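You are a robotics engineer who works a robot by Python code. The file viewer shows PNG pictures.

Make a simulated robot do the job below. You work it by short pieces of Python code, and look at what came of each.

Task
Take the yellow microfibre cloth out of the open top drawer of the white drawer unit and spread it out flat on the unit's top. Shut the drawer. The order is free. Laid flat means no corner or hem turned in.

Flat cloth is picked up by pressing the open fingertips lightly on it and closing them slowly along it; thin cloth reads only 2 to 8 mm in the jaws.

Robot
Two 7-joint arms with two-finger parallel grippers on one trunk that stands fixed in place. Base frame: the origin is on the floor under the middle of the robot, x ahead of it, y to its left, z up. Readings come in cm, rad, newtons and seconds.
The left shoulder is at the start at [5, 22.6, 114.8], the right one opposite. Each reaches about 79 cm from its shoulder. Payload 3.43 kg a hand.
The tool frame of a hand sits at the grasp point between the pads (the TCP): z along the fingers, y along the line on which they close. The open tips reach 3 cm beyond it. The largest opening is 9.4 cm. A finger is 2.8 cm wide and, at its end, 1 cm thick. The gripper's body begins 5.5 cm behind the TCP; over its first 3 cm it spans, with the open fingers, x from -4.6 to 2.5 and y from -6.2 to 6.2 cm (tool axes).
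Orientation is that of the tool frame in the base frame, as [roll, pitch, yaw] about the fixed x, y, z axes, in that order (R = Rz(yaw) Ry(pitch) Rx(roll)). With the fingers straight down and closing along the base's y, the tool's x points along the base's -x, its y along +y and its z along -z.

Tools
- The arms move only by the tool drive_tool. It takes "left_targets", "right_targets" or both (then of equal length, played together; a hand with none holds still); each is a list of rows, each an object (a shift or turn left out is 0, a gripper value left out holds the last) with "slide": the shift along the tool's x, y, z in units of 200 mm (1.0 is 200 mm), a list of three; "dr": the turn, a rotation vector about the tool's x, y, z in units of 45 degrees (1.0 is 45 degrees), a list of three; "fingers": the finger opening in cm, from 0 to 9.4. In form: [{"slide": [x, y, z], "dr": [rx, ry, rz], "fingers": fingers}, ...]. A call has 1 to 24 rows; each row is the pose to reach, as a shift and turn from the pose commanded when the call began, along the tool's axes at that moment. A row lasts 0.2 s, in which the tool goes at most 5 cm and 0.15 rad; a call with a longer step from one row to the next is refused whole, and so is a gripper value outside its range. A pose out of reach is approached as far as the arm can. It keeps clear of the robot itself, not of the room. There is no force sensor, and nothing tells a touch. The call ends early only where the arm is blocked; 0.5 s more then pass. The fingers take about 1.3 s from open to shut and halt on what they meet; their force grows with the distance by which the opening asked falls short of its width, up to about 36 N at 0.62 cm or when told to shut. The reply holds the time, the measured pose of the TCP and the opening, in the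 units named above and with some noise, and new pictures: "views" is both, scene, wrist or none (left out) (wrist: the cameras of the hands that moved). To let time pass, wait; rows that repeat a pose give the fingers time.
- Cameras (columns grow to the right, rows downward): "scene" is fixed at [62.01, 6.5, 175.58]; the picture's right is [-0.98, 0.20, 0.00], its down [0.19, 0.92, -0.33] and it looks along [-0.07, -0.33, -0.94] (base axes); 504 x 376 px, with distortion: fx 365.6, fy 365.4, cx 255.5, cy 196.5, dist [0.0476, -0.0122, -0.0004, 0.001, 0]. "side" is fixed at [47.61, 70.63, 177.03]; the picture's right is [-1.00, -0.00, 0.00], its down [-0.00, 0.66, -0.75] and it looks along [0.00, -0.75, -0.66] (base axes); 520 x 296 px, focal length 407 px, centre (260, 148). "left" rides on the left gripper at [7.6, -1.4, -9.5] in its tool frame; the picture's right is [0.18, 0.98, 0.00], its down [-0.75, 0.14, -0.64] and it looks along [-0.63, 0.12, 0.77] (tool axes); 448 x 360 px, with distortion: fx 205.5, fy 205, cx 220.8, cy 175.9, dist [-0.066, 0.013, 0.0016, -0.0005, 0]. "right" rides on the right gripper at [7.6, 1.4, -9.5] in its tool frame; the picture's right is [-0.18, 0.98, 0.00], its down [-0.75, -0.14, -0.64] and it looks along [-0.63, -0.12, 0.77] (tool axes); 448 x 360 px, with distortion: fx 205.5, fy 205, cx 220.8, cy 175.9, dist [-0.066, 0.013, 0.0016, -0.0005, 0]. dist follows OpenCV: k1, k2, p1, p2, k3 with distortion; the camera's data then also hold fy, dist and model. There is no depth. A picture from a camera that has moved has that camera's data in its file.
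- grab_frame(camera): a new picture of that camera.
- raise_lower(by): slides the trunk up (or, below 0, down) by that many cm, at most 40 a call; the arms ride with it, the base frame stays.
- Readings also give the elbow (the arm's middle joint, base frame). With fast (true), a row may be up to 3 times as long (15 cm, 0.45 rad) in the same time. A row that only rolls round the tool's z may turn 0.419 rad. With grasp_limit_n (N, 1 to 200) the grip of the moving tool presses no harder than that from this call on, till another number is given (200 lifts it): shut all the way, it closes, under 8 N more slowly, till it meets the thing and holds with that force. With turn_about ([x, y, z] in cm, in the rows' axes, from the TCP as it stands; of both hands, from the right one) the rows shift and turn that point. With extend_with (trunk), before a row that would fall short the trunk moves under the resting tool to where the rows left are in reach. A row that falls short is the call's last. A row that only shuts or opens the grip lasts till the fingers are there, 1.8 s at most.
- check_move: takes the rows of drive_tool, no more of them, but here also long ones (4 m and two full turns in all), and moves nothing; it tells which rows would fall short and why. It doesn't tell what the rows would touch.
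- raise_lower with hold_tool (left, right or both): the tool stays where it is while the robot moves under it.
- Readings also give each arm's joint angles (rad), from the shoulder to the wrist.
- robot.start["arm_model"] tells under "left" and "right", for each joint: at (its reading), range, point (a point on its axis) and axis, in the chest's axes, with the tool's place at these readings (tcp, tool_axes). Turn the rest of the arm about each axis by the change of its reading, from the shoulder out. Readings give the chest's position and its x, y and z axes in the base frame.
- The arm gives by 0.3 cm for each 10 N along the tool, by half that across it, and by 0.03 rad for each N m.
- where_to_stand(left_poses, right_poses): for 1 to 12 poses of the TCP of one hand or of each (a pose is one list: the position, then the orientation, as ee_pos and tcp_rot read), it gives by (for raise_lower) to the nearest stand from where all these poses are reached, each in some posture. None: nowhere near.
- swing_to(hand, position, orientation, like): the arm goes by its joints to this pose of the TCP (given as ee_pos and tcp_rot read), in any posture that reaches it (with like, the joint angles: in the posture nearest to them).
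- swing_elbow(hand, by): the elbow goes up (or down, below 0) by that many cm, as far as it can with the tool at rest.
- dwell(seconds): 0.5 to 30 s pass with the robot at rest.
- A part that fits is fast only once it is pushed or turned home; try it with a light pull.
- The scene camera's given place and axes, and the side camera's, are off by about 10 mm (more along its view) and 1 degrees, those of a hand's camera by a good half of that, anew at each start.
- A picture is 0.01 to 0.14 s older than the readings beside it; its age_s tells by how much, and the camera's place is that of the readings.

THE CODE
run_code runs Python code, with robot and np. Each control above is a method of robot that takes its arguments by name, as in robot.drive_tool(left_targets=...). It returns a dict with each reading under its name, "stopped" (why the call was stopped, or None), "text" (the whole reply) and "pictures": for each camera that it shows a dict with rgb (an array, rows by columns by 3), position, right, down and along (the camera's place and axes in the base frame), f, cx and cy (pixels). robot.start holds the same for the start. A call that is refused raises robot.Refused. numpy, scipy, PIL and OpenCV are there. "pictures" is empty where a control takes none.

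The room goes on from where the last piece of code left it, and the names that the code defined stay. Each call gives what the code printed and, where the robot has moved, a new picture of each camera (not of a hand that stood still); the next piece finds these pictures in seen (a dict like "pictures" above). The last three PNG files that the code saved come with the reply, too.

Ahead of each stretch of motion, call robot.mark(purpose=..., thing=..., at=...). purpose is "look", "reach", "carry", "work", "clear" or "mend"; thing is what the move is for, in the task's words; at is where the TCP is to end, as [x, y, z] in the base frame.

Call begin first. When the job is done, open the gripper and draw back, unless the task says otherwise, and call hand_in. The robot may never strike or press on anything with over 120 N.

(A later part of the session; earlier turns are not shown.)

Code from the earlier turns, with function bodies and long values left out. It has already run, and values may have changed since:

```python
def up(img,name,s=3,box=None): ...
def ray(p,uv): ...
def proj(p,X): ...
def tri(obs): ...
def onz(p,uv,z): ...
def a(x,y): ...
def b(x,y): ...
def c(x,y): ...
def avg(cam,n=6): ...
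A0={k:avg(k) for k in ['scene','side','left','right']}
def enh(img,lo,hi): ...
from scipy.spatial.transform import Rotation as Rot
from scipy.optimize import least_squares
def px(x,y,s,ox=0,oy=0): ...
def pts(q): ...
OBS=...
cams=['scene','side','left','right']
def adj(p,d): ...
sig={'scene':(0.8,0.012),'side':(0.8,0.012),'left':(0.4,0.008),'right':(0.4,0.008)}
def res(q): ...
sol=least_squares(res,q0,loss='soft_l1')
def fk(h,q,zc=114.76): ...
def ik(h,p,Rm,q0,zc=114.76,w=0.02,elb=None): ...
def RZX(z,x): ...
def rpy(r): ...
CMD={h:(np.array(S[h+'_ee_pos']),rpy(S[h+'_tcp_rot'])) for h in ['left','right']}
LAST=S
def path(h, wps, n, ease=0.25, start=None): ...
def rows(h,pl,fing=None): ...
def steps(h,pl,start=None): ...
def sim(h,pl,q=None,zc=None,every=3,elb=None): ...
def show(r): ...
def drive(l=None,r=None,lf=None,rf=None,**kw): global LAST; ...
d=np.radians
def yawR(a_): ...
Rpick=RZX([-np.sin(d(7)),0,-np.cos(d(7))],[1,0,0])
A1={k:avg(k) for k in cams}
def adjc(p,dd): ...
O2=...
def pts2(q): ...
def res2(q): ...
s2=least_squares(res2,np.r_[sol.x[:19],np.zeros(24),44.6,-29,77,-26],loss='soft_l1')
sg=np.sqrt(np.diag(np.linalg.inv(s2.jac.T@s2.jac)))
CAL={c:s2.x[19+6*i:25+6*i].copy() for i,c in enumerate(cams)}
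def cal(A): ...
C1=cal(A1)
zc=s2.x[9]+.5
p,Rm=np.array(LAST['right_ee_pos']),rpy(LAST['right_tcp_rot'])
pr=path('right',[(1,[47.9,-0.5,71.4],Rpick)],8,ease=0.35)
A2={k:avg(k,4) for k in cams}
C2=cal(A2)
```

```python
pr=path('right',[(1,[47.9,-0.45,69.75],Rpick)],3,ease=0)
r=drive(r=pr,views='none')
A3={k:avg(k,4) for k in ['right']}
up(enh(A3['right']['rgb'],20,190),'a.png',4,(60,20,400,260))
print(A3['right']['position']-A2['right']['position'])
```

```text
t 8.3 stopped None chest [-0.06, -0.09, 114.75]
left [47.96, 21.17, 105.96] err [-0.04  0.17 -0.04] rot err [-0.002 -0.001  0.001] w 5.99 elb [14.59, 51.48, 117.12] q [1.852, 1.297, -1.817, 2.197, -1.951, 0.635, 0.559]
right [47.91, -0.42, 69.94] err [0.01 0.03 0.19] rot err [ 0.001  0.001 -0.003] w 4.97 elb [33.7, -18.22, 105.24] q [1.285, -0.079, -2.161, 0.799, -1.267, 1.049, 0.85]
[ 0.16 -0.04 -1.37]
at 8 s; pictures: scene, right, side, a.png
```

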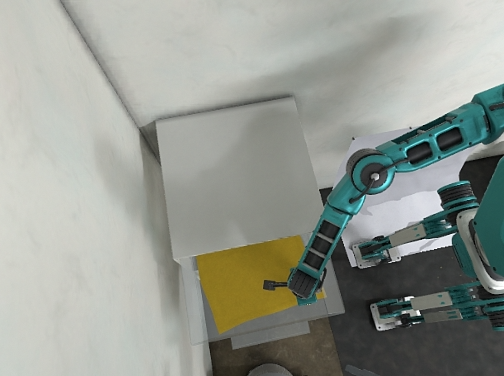

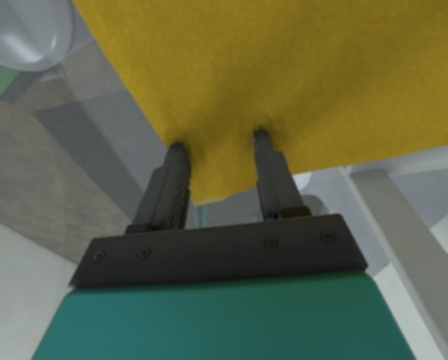

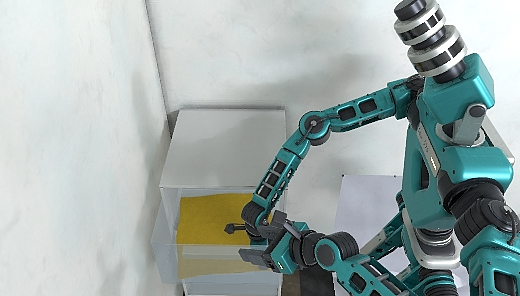

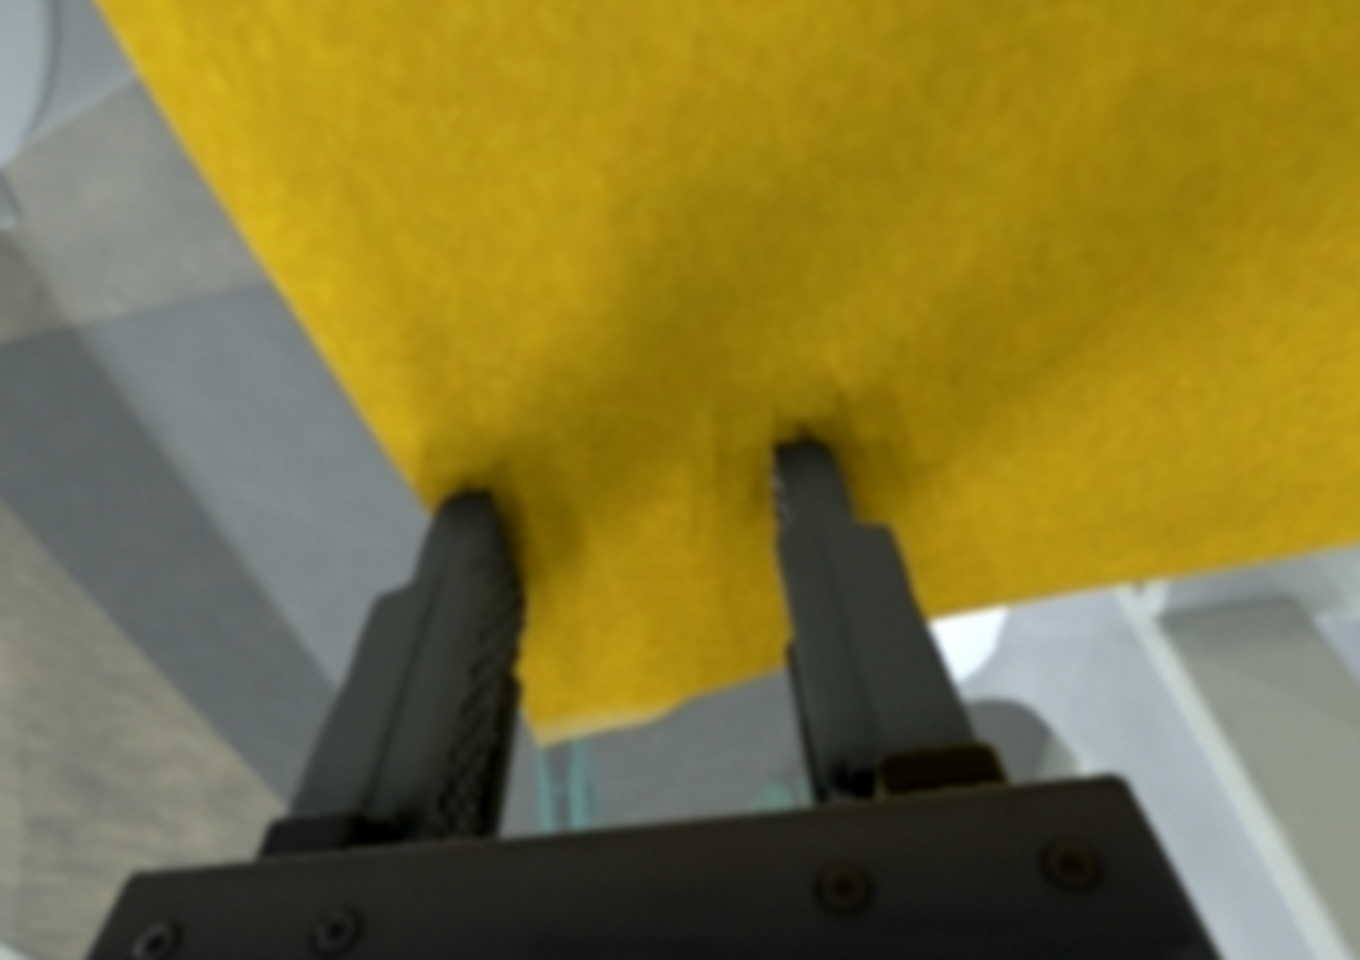

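```python
A3={k:avg(k,10) for k in ['right']}
im=np.vstack([enh(A['right']['rgb'][90:180,140:310,0],70,150) for A in (A2,A3)])
up(im,'a.png',7)
print(A3['right']['position'],A2['right']['position'], CMD['right'][0]+CMD['right'][1]@np.array([7.6,1.4,-9.5]))
C3=cal(A3)
print(tri([(C1['right'],px(808,486,4)),(C2['right'],px(540,692,4,60,20)),(C3['right'],px(538,746,4,60,20))]))
```

```text
[56.68 -1.9  78.38] [56.52 -1.86 79.75] [56.60110951 -1.85       78.25298143]
(array([41.7,  3.3, 67.4]), [0.16, 0.14, 0.09])
at 8 s; pictures: a.png
```

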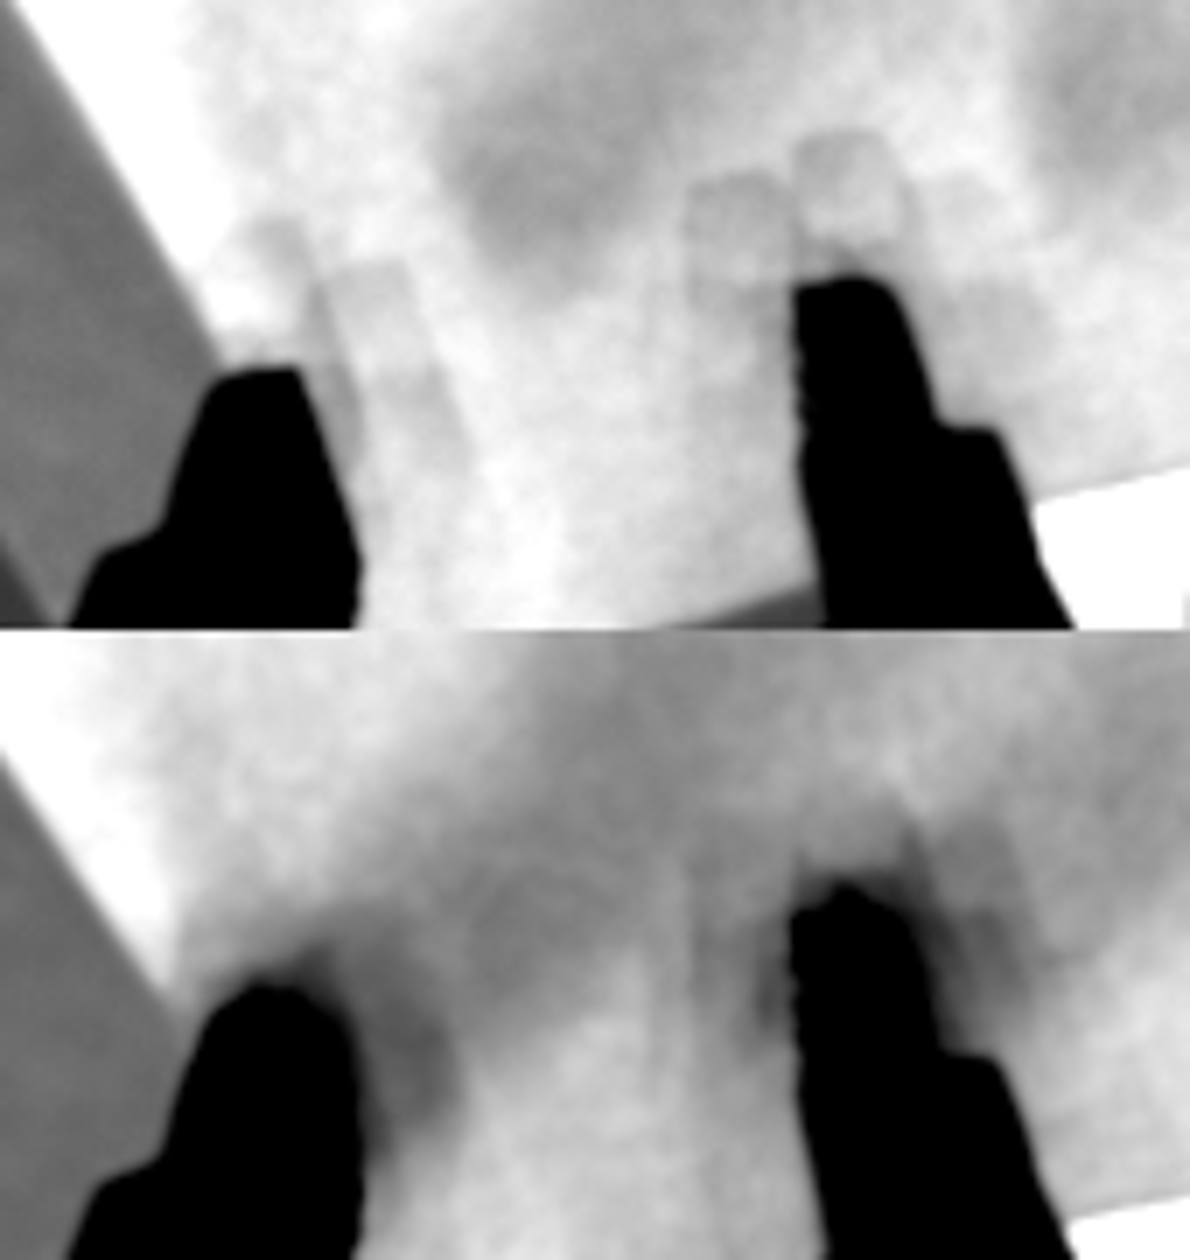

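```python
r=drive(r=[(np.array([47.9,-0.45,69.45]),Rpick)],views='none')
A4={k:avg(k,4) for k in ['right']}
print(A4['right']['position']-A3['right']['position'])
im=np.vstack([enh(A['right']['rgb'][90:220,140:310],20,170) for A in (A3,A4)])
up(im,'a.png',5)
```

```text
t 8.6 stopped None chest [-0.09, -0.1, 114.75]
left [48.0, 21.09, 106.08] err [0.   0.09 0.08] rot err [-0.002 -0.001  0.   ] w 5.99 elb [14.59, 51.48, 117.12] q [1.852, 1.297, -1.817, 2.197, -1.953, 0.634, 0.559]
right [47.92, -0.4, 69.9] err [0.02 0.05 0.45] rot err [ 0.001  0.001 -0.003] w 4.97 elb [33.47, -18.28, 105.02] q [1.283, -0.082, -2.161, 0.794, -1.267, 1.049, 0.848]
[ 7.10542736e-15  2.00000000e-02 -4.00000000e-02]
at 9 s; pictures: scene, side, a.png
```

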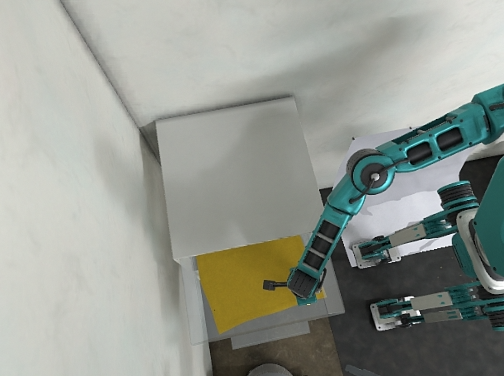

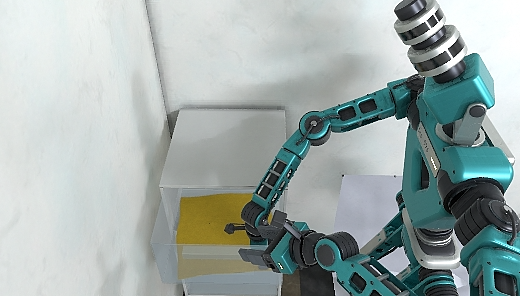

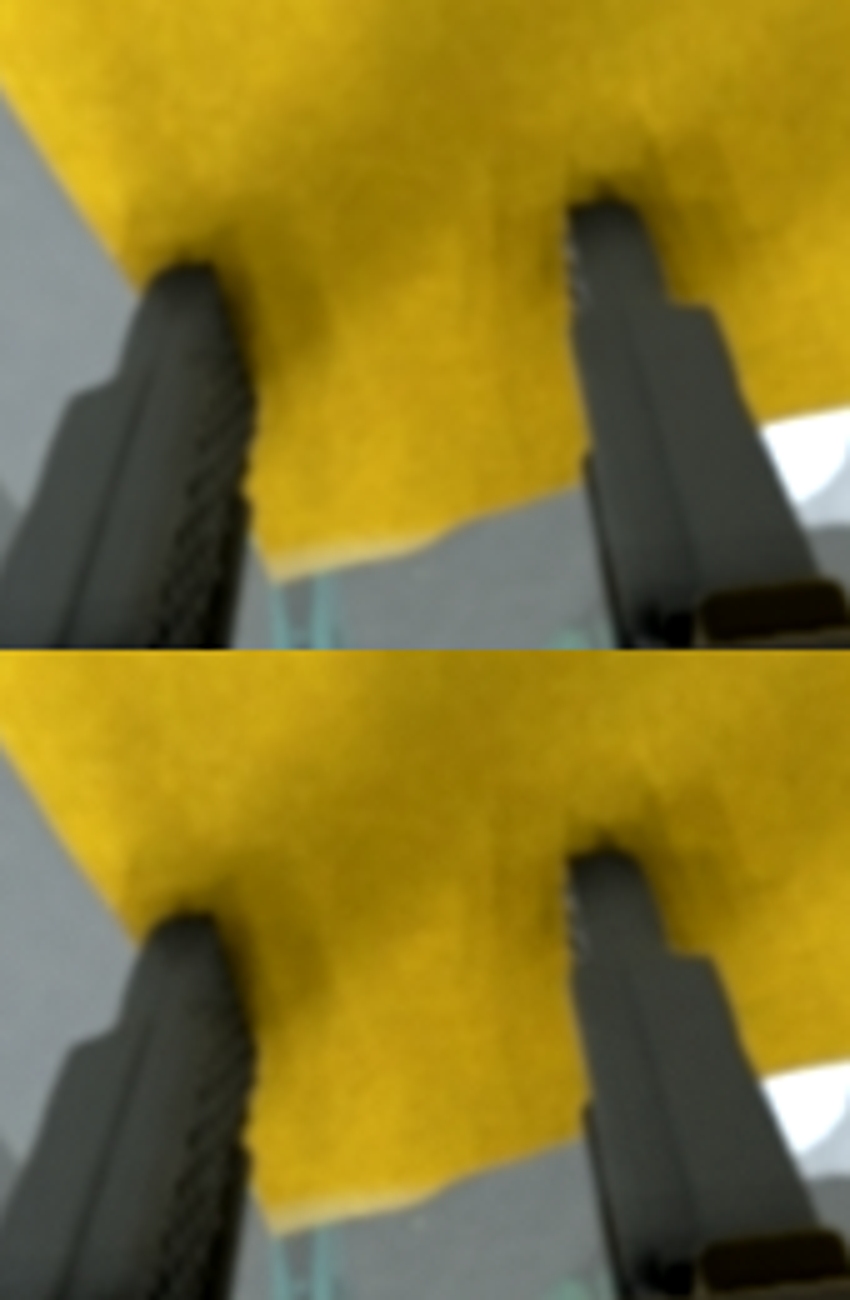

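```python
f=[4.5,4.0,3.5,3.0,2.5,2.0,1.5,1.0,0.5,0,0]
pr=[(np.array([47.9,-0.45,z]),Rpick) for z in np.r_[69.6,np.linspace(69.66,69.76,10)]]
r=drive(r=pr,rf=f,views='none')
A5={k:avg(k,4) for k in ['right']}
up(enh(A5['right']['rgb'],20,190),'a.png',4,(60,20,400,260))
```

```text
t 12.9 stopped None chest [-0.04, -0.09, 114.74]
left [48.04, 21.09, 106.05] err [0.04 0.09 0.05] rot err [-0.002 -0.001  0.   ] w 5.99 elb [14.59, 51.48, 117.12] q [1.852, 1.297, -1.817, 2.197, -1.951, 0.635, 0.559]
right [47.9, -0.37, 69.94] err [0.   0.08 0.18] rot err [ 0.004 -0.007 -0.   ] w 0.47 elb [33.78, -18.45, 104.9] q [1.288, -0.075, -2.162, 0.813, -1.274, 1.04, 0.859]
at 13 s; pictures: scene, right, side, a.png
```

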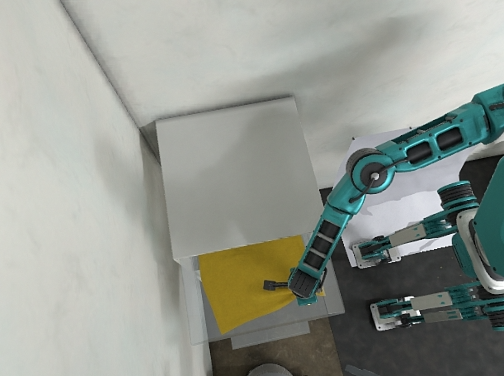

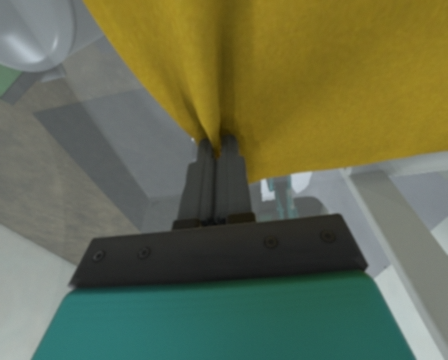

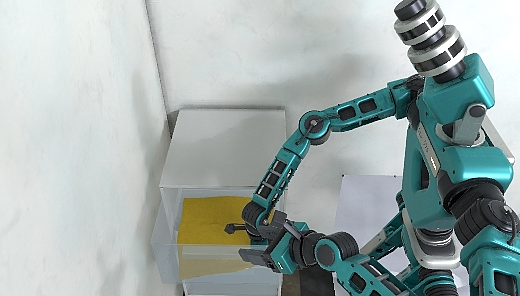

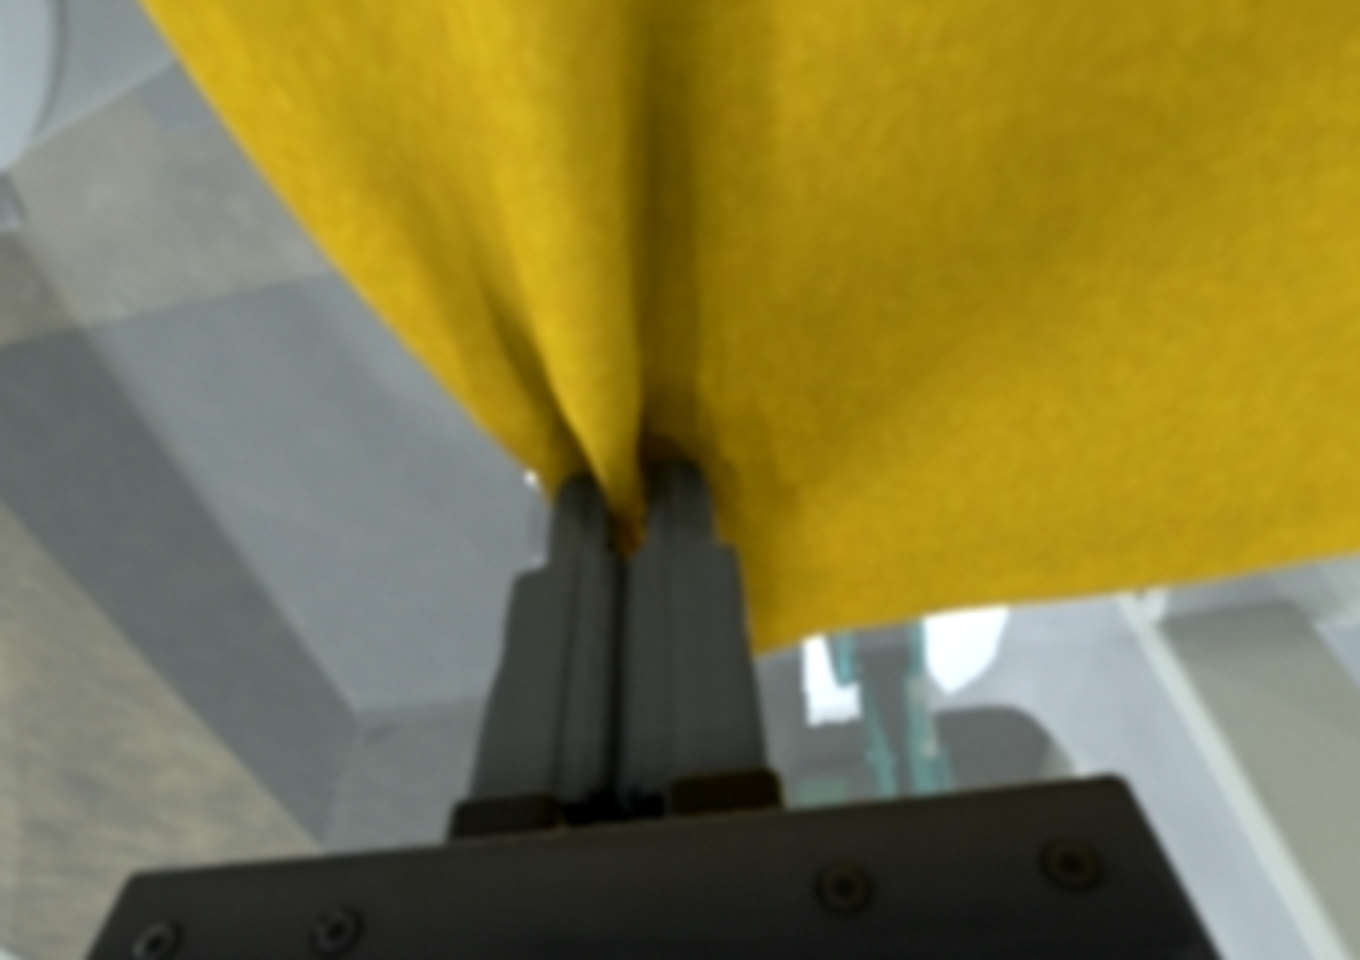

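```python
robot.mark(purpose='carry',thing='yellow microfibre cloth',at=[56,-2,129])
pr=path('right',[(1,[48.3,-0.6,97],Rpick)],11,ease=0.3)
print(steps('right',pr))
r=drive(r=pr,views='none')
A6={k:avg(k,3) for k in cams}
up(A6['left']['rgb'],'a.png',5,(180,0,420,230))
up(A6['side']['rgb'],'b.png',5,(140,100,360,296))
```

```text
(np.float64(3.14), 0.0)
t 15.5 stopped None chest [-0.01, -0.08, 114.71]
left [48.07, 21.17, 105.96] err [ 0.07  0.17 -0.04] rot err [-0.002  0.002 -0.   ] w 5.99 elb [14.59, 51.48, 117.12] q [1.852, 1.297, -1.817, 2.197, -1.951, 0.635, 0.559]
right [48.22, -0.49, 97.0] err [-0.08  0.11  0.  ] rot err [-0.001 -0.004  0.001] w 0.44 elb [34.02, -24.43, 122.2] q [1.852, 0.12, -1.969, 1.267, -1.08, 1.386, 1.019]
at 17 s; pictures: scene, right, side, a.png, b.png
```

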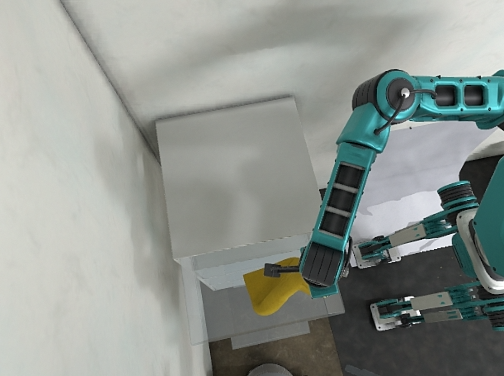

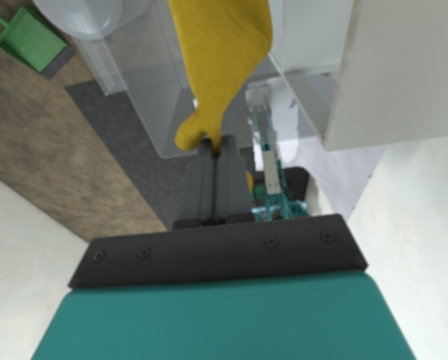

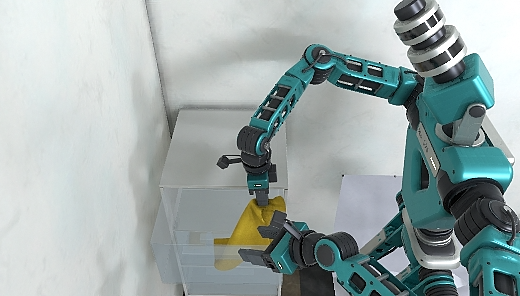

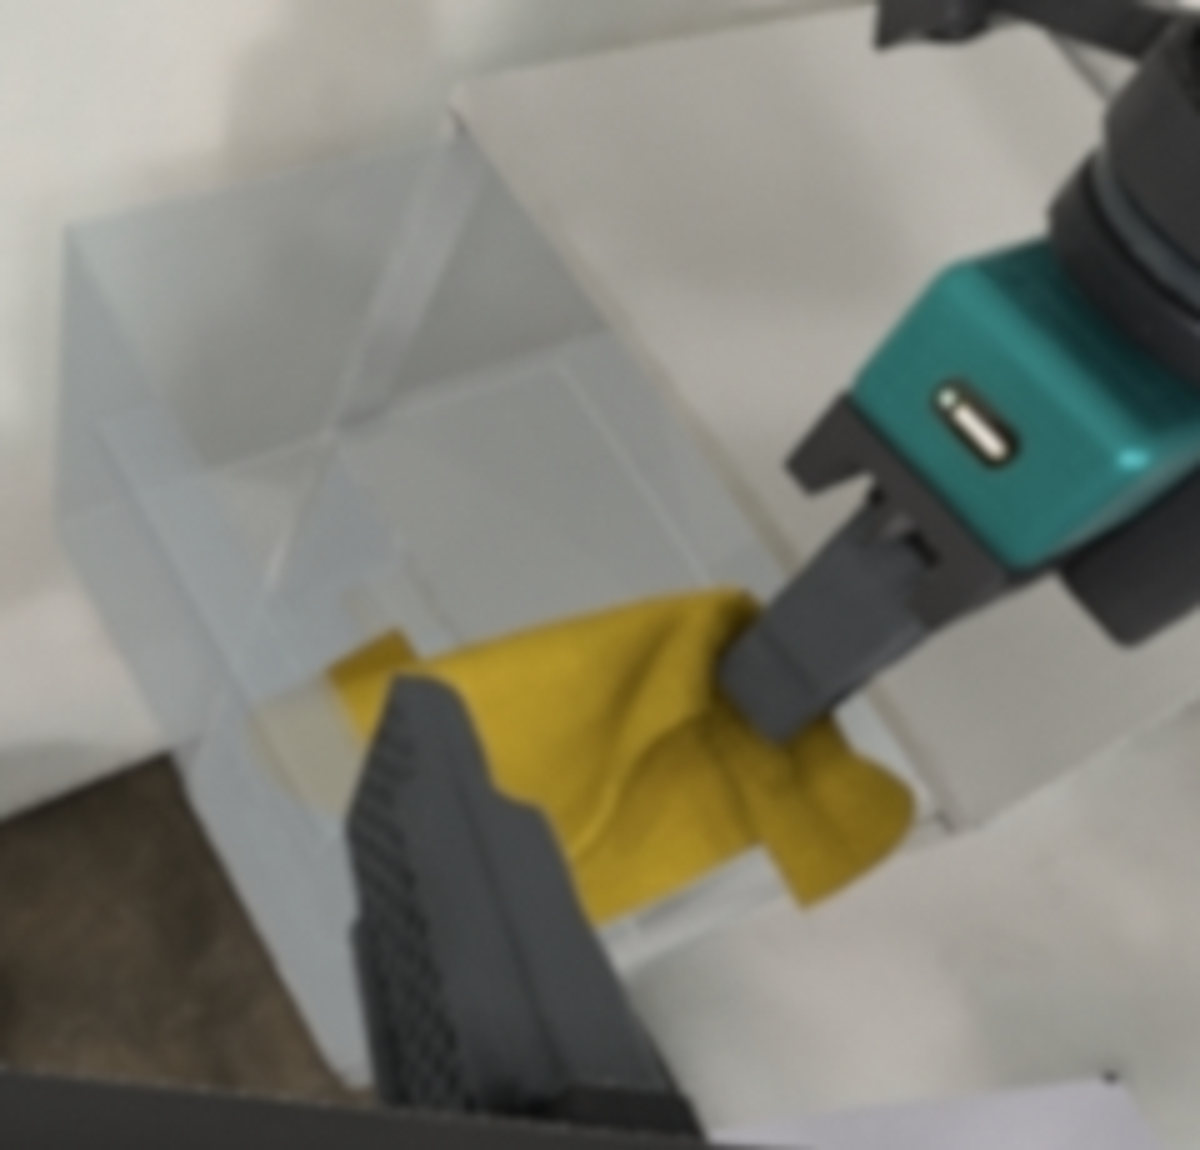

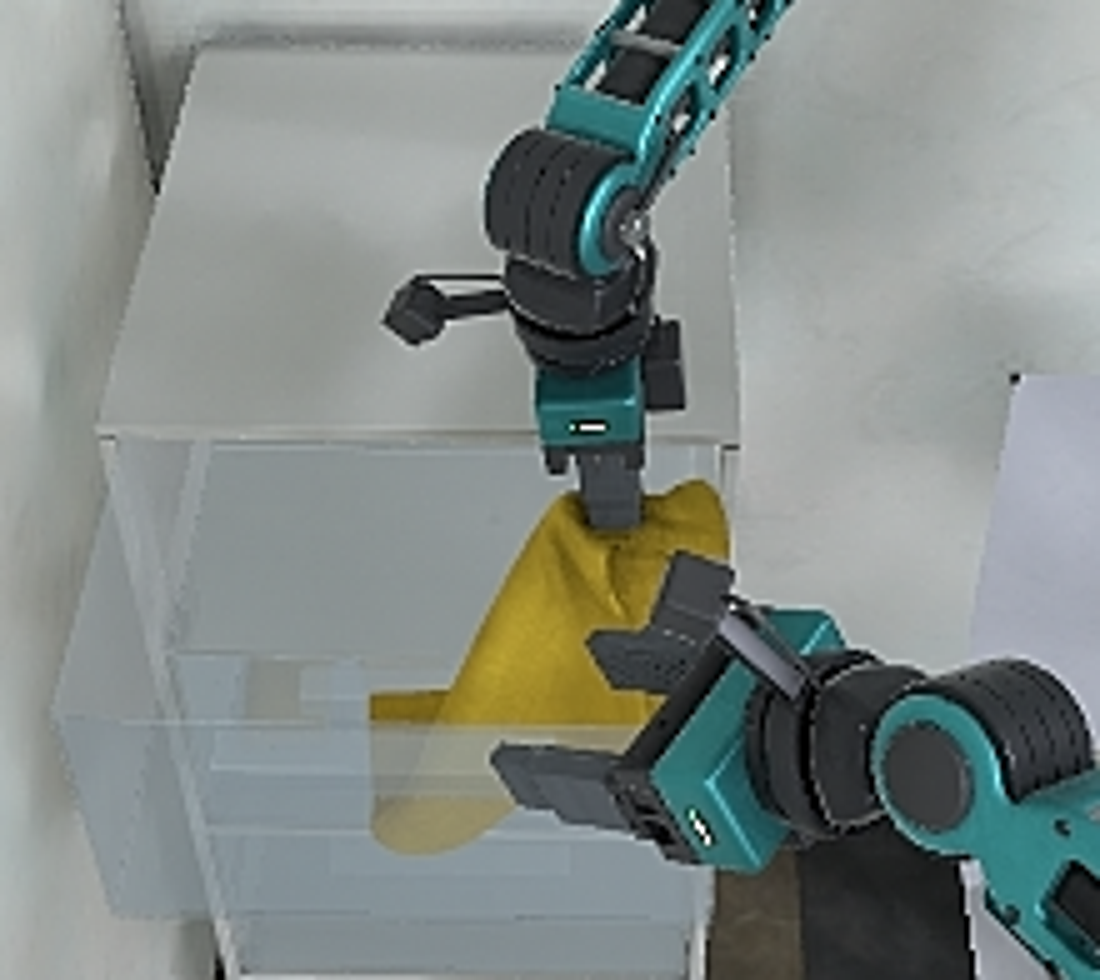

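```python
up(enh(A6['right']['rgb'],10,170),'a.png',6,(130,0,330,220))
up(enh(A6['scene']['rgb'],10,170),'b.png',9,(220,230,350,340))
C6=cal(A6)
for uv in [(372,696),(372,830),(420,855)]:print(onz(C6['side'],px(*uv,5,140,100),67))
print(tri([(C6['side'],px(372,694,5,140,100)),(C6['left'],px(398,630,5,180,0))]))
```

```text
[64.  -7.6 67. ]
[63.   2.3 67. ]
[59.9  4.  67. ]
(array([64. , -8. , 66.4]), [0.15, 0.15])
at 17 s; pictures: a.png, b.png
```

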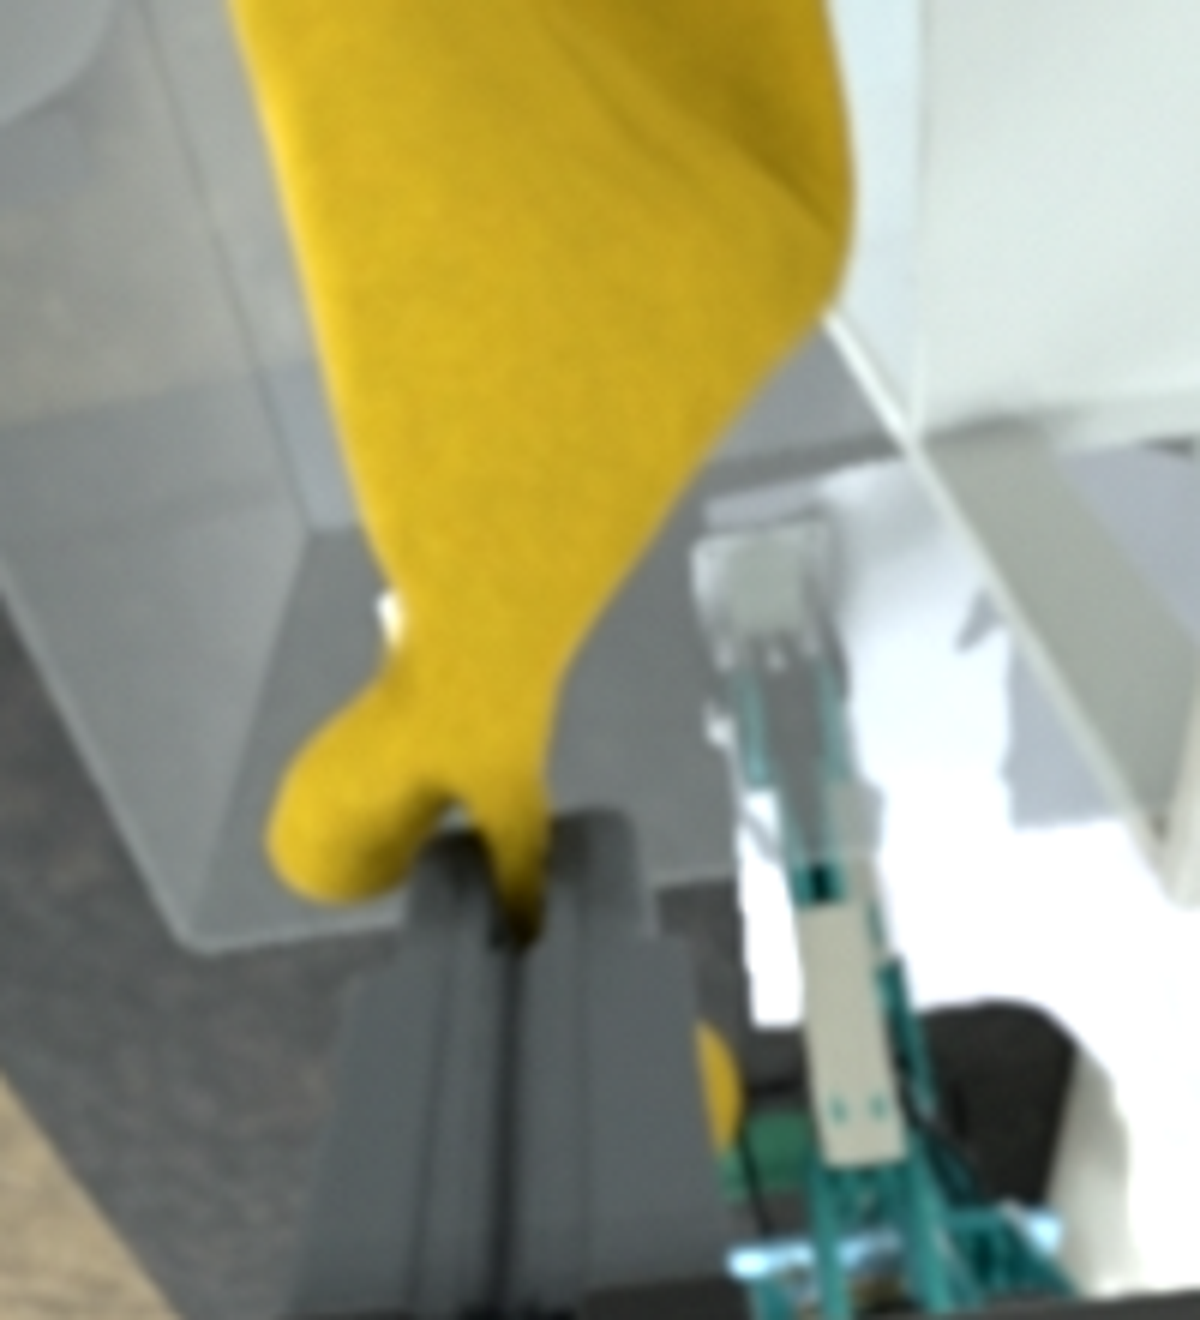

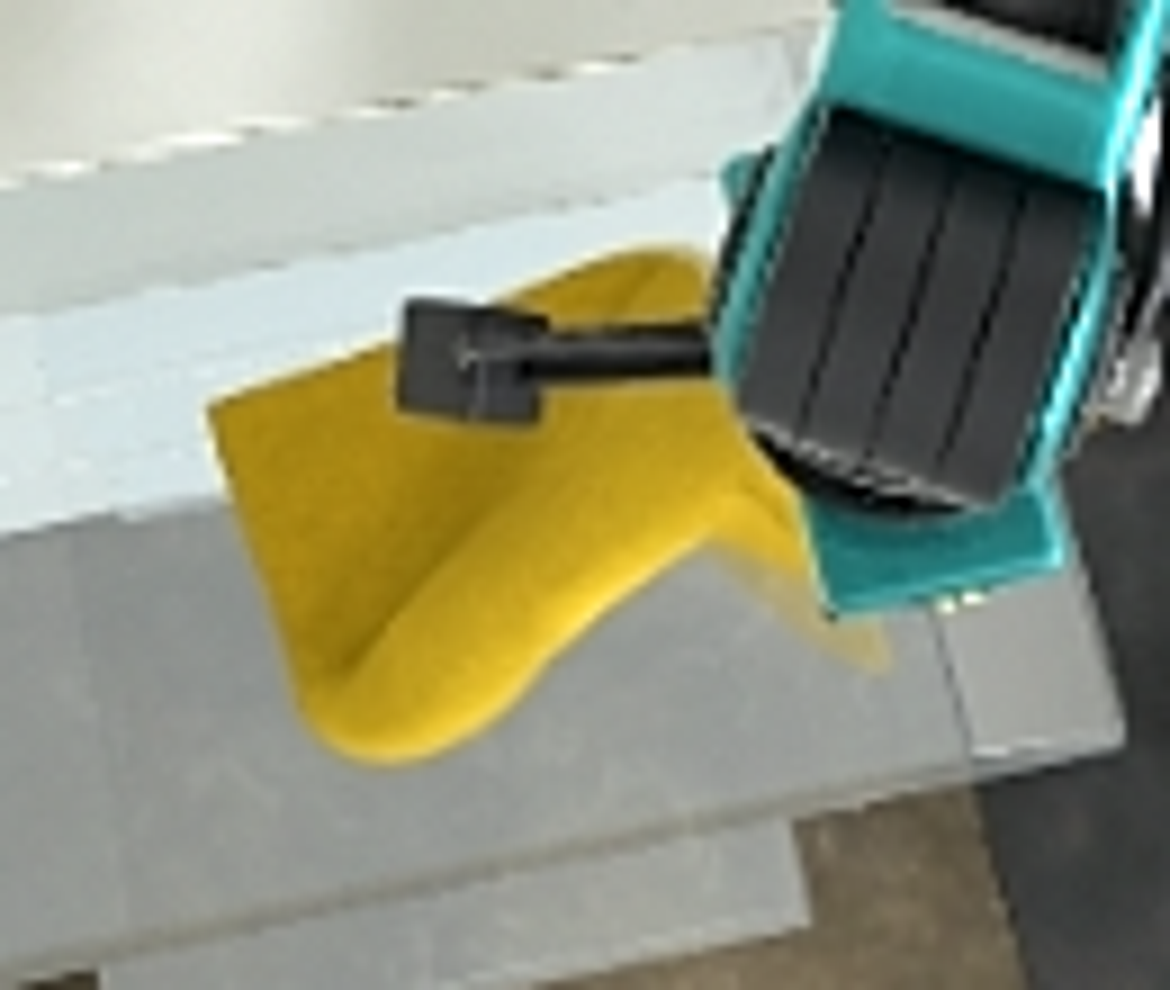

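```python
Rhold=RZX([np.sin(d(15)),0,-np.cos(d(15))],[1,0,0])
pr=path('right',[(0.35,[51,-1.2,108],RZX([0,0,-1],[1,0,0])),(1,[55,-3,128],Rhold)],14,ease=0.35)
print(steps('right',pr));q=sim('right',pr,every=5)
r=drive(r=pr,views='none')
r=robot.dwell(seconds=1.0)
A7={k:avg(k,2) for k in cams}
up(A7['left']['rgb'],'a.png',3)
up(A7['side']['rgb'],'b.png',5,(140,40,360,296))
up(A7['right']['rgb'],'c.png',4,(60,0,400,260))
```

```text
(np.float64(3.02), 0.038)
4 [ 50.7  -1.1 106.8] q [ 2.01  0.12 -1.91  1.18 -1.05  1.51  0.96] e0.00 elb [ 33. -24. 127.] wr [ 51.  -1. 126.]
9 [ 53.8  -2.3 121.3] q [ 2.2   0.04 -1.84  0.87 -1.07  1.68  0.8 ] e0.00 elb [ 30. -22. 132.] wr [ 51.  -2. 140.]
13 [ 55.  -3. 128.] q [ 2.26 -0.07 -1.84  0.58 -1.09  1.77  0.64] e0.00 elb [ 29. -19. 134.] wr [ 50.  -3. 146.]
t 21.7 stopped None chest [-0.02, -0.08, 114.71]
left [48.07, 21.16, 105.96] err [ 0.07  0.16 -0.04] rot err [-0.002  0.002 -0.   ] w 5.99 elb [14.59, 51.48, 117.12] q [1.852, 1.297, -1.815, 2.197, -1.951, 0.635, 0.559]
right [54.96, -2.9, 128.08] err [-0.04  0.1   0.08] rot err [-0.004  0.002  0.005] w 0.44 elb [28.62, -18.16, 133.27] q [2.251, -0.075, -1.805, 0.562, -1.129, 1.791, 0.63]
at 24 s; pictures: scene, right, side, a.png, b.png, c.png
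```

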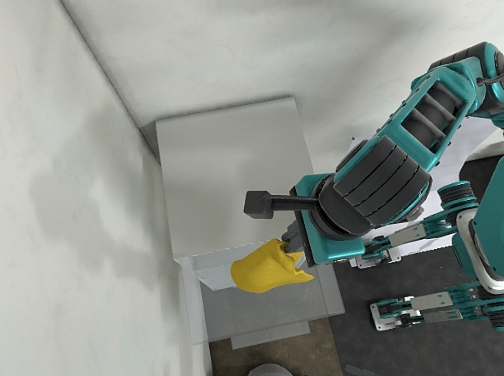

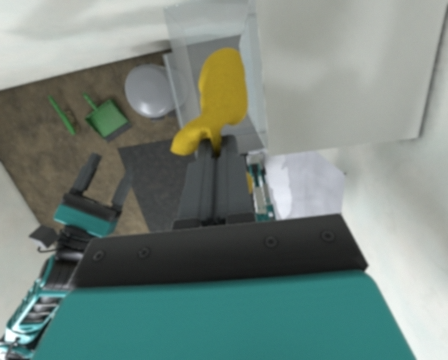

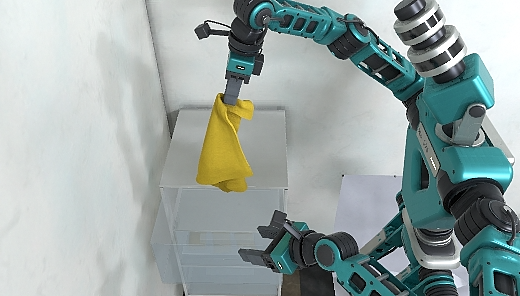

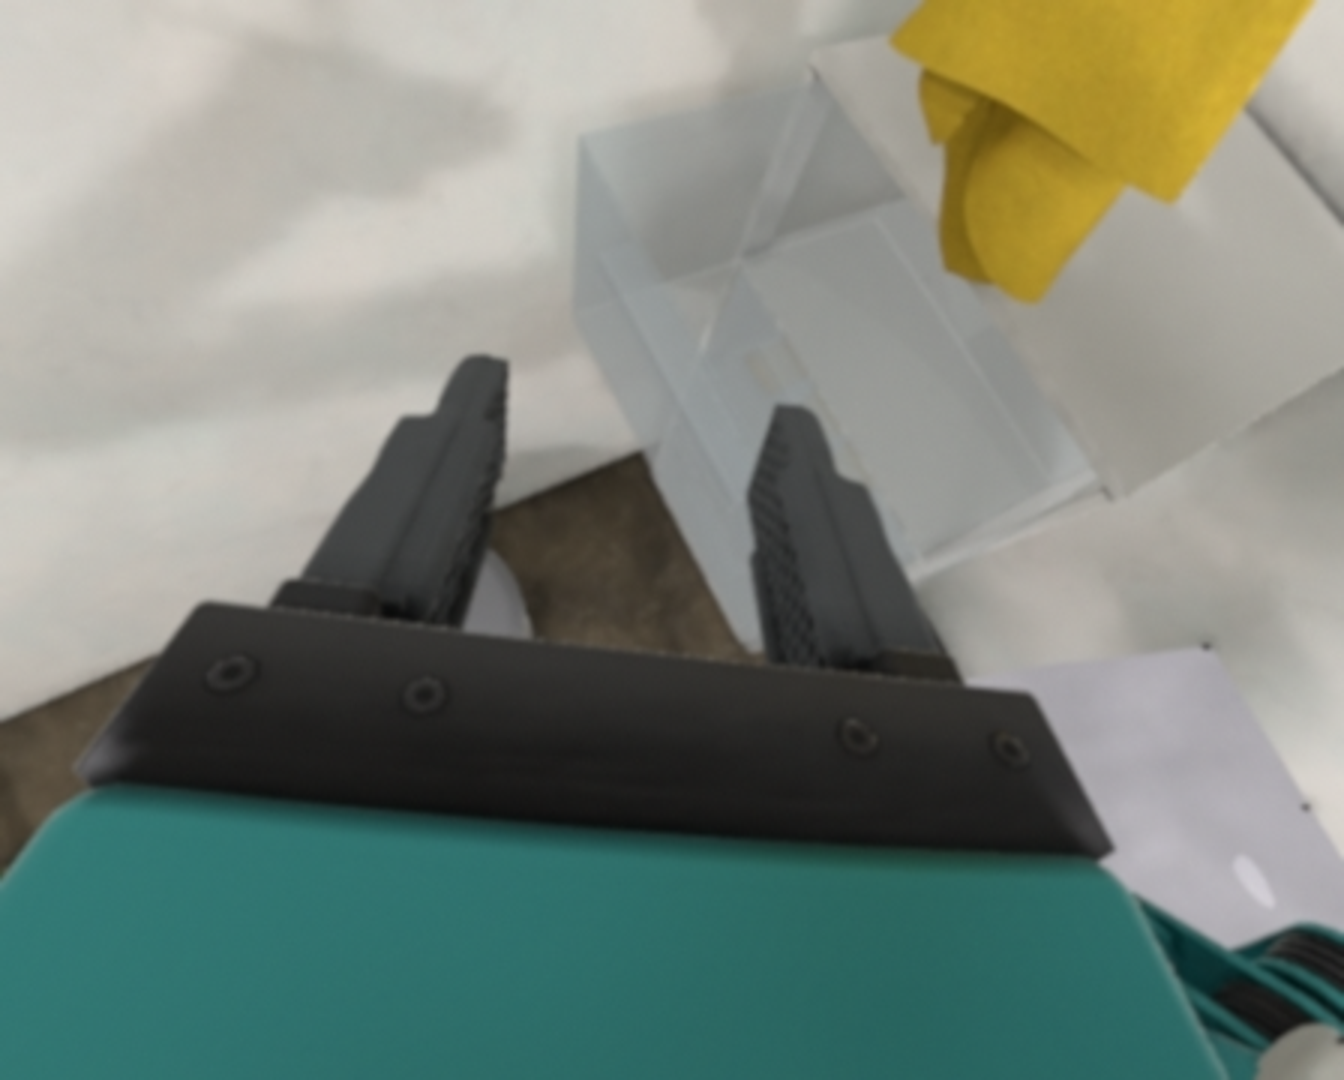

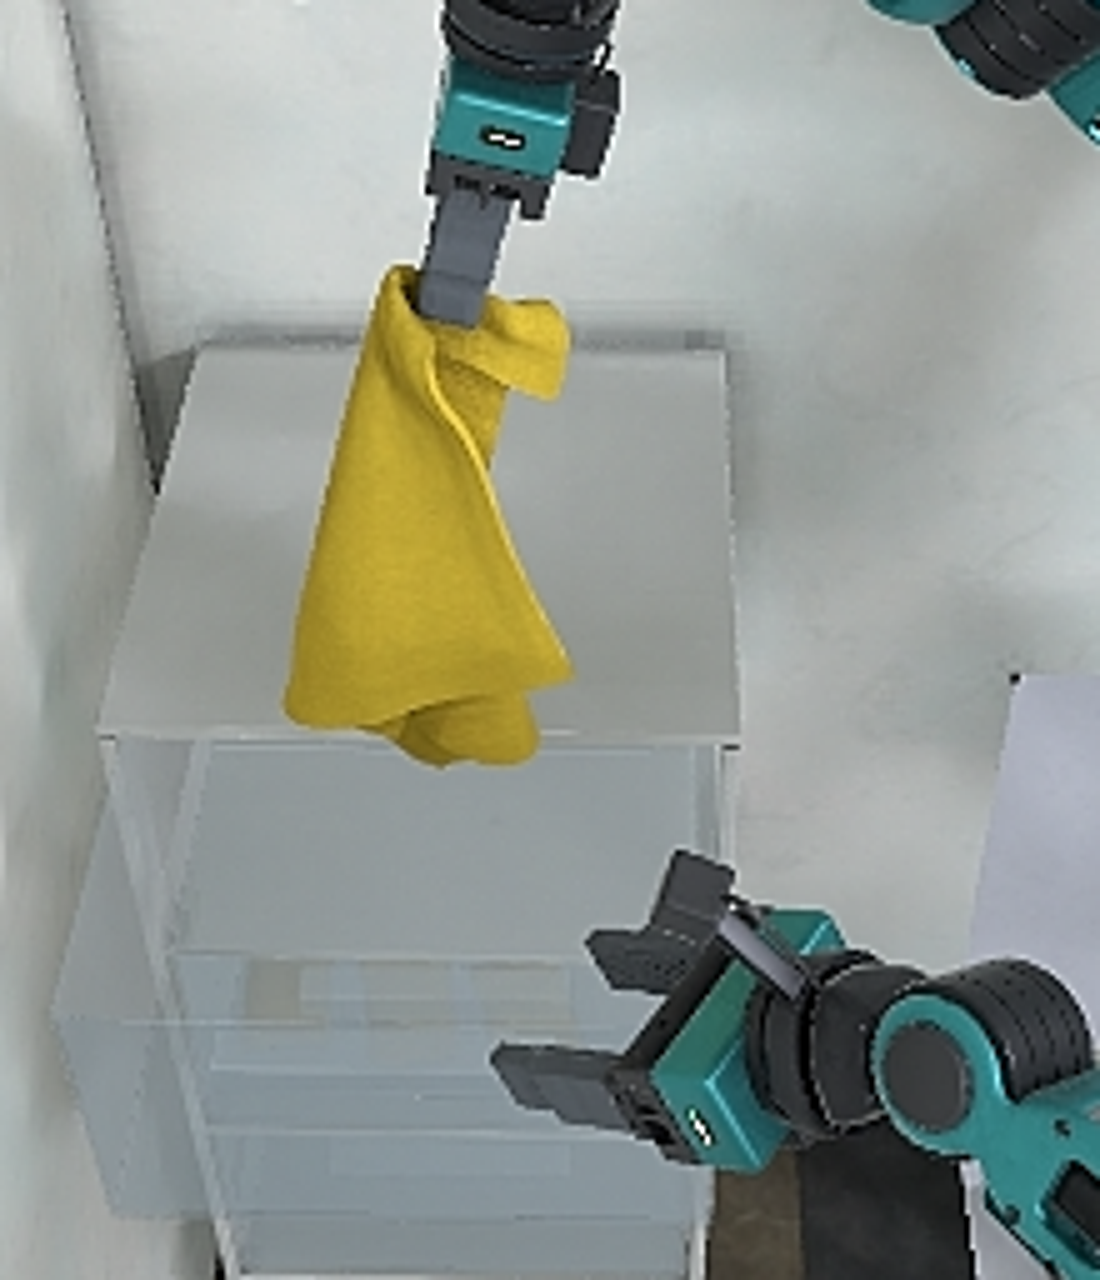

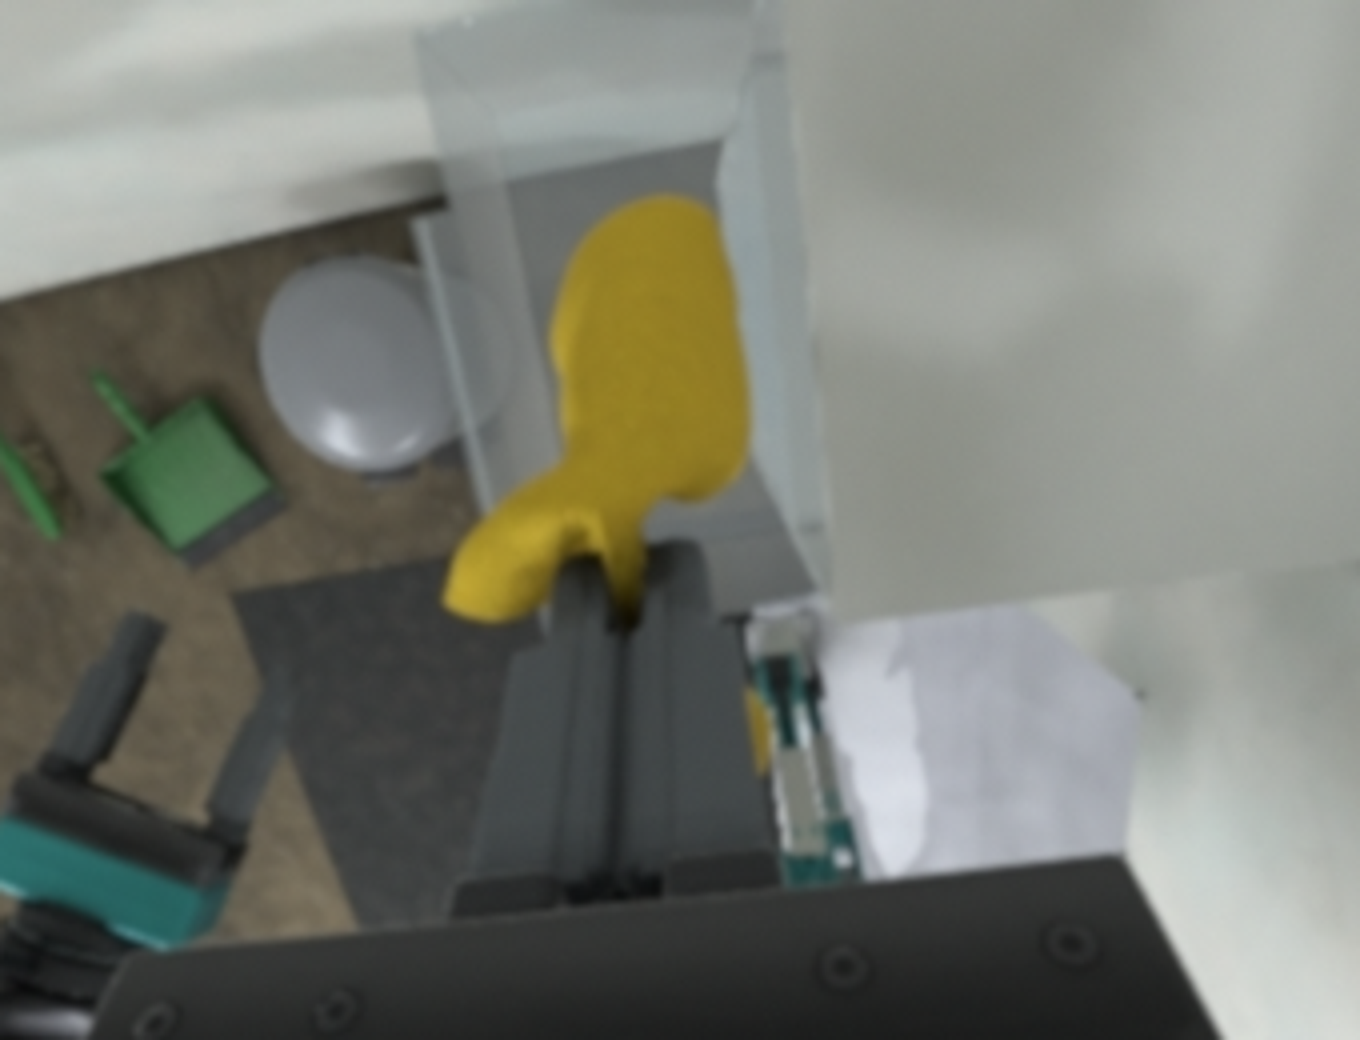

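```python
A7={k:avg(k,3) for k in cams};C7=cal(A7)
up(A7['scene']['rgb'],'a.png',9,(220,210,350,320))
up(A7['left']['rgb'],'b.png',7,(280,0,448,120))
up(A7['side']['rgb'],'c.png',10,(185,85,270,200))
print(tri([(C7['side'],px(574,678,5,140,40)),(C7['left'],px(1172,204,3))]))
```

```text
(array([ 50.2,   1.8, 106.6]), [0.15, 0.15])
at 27 s; pictures: a.png, b.png, c.png
```

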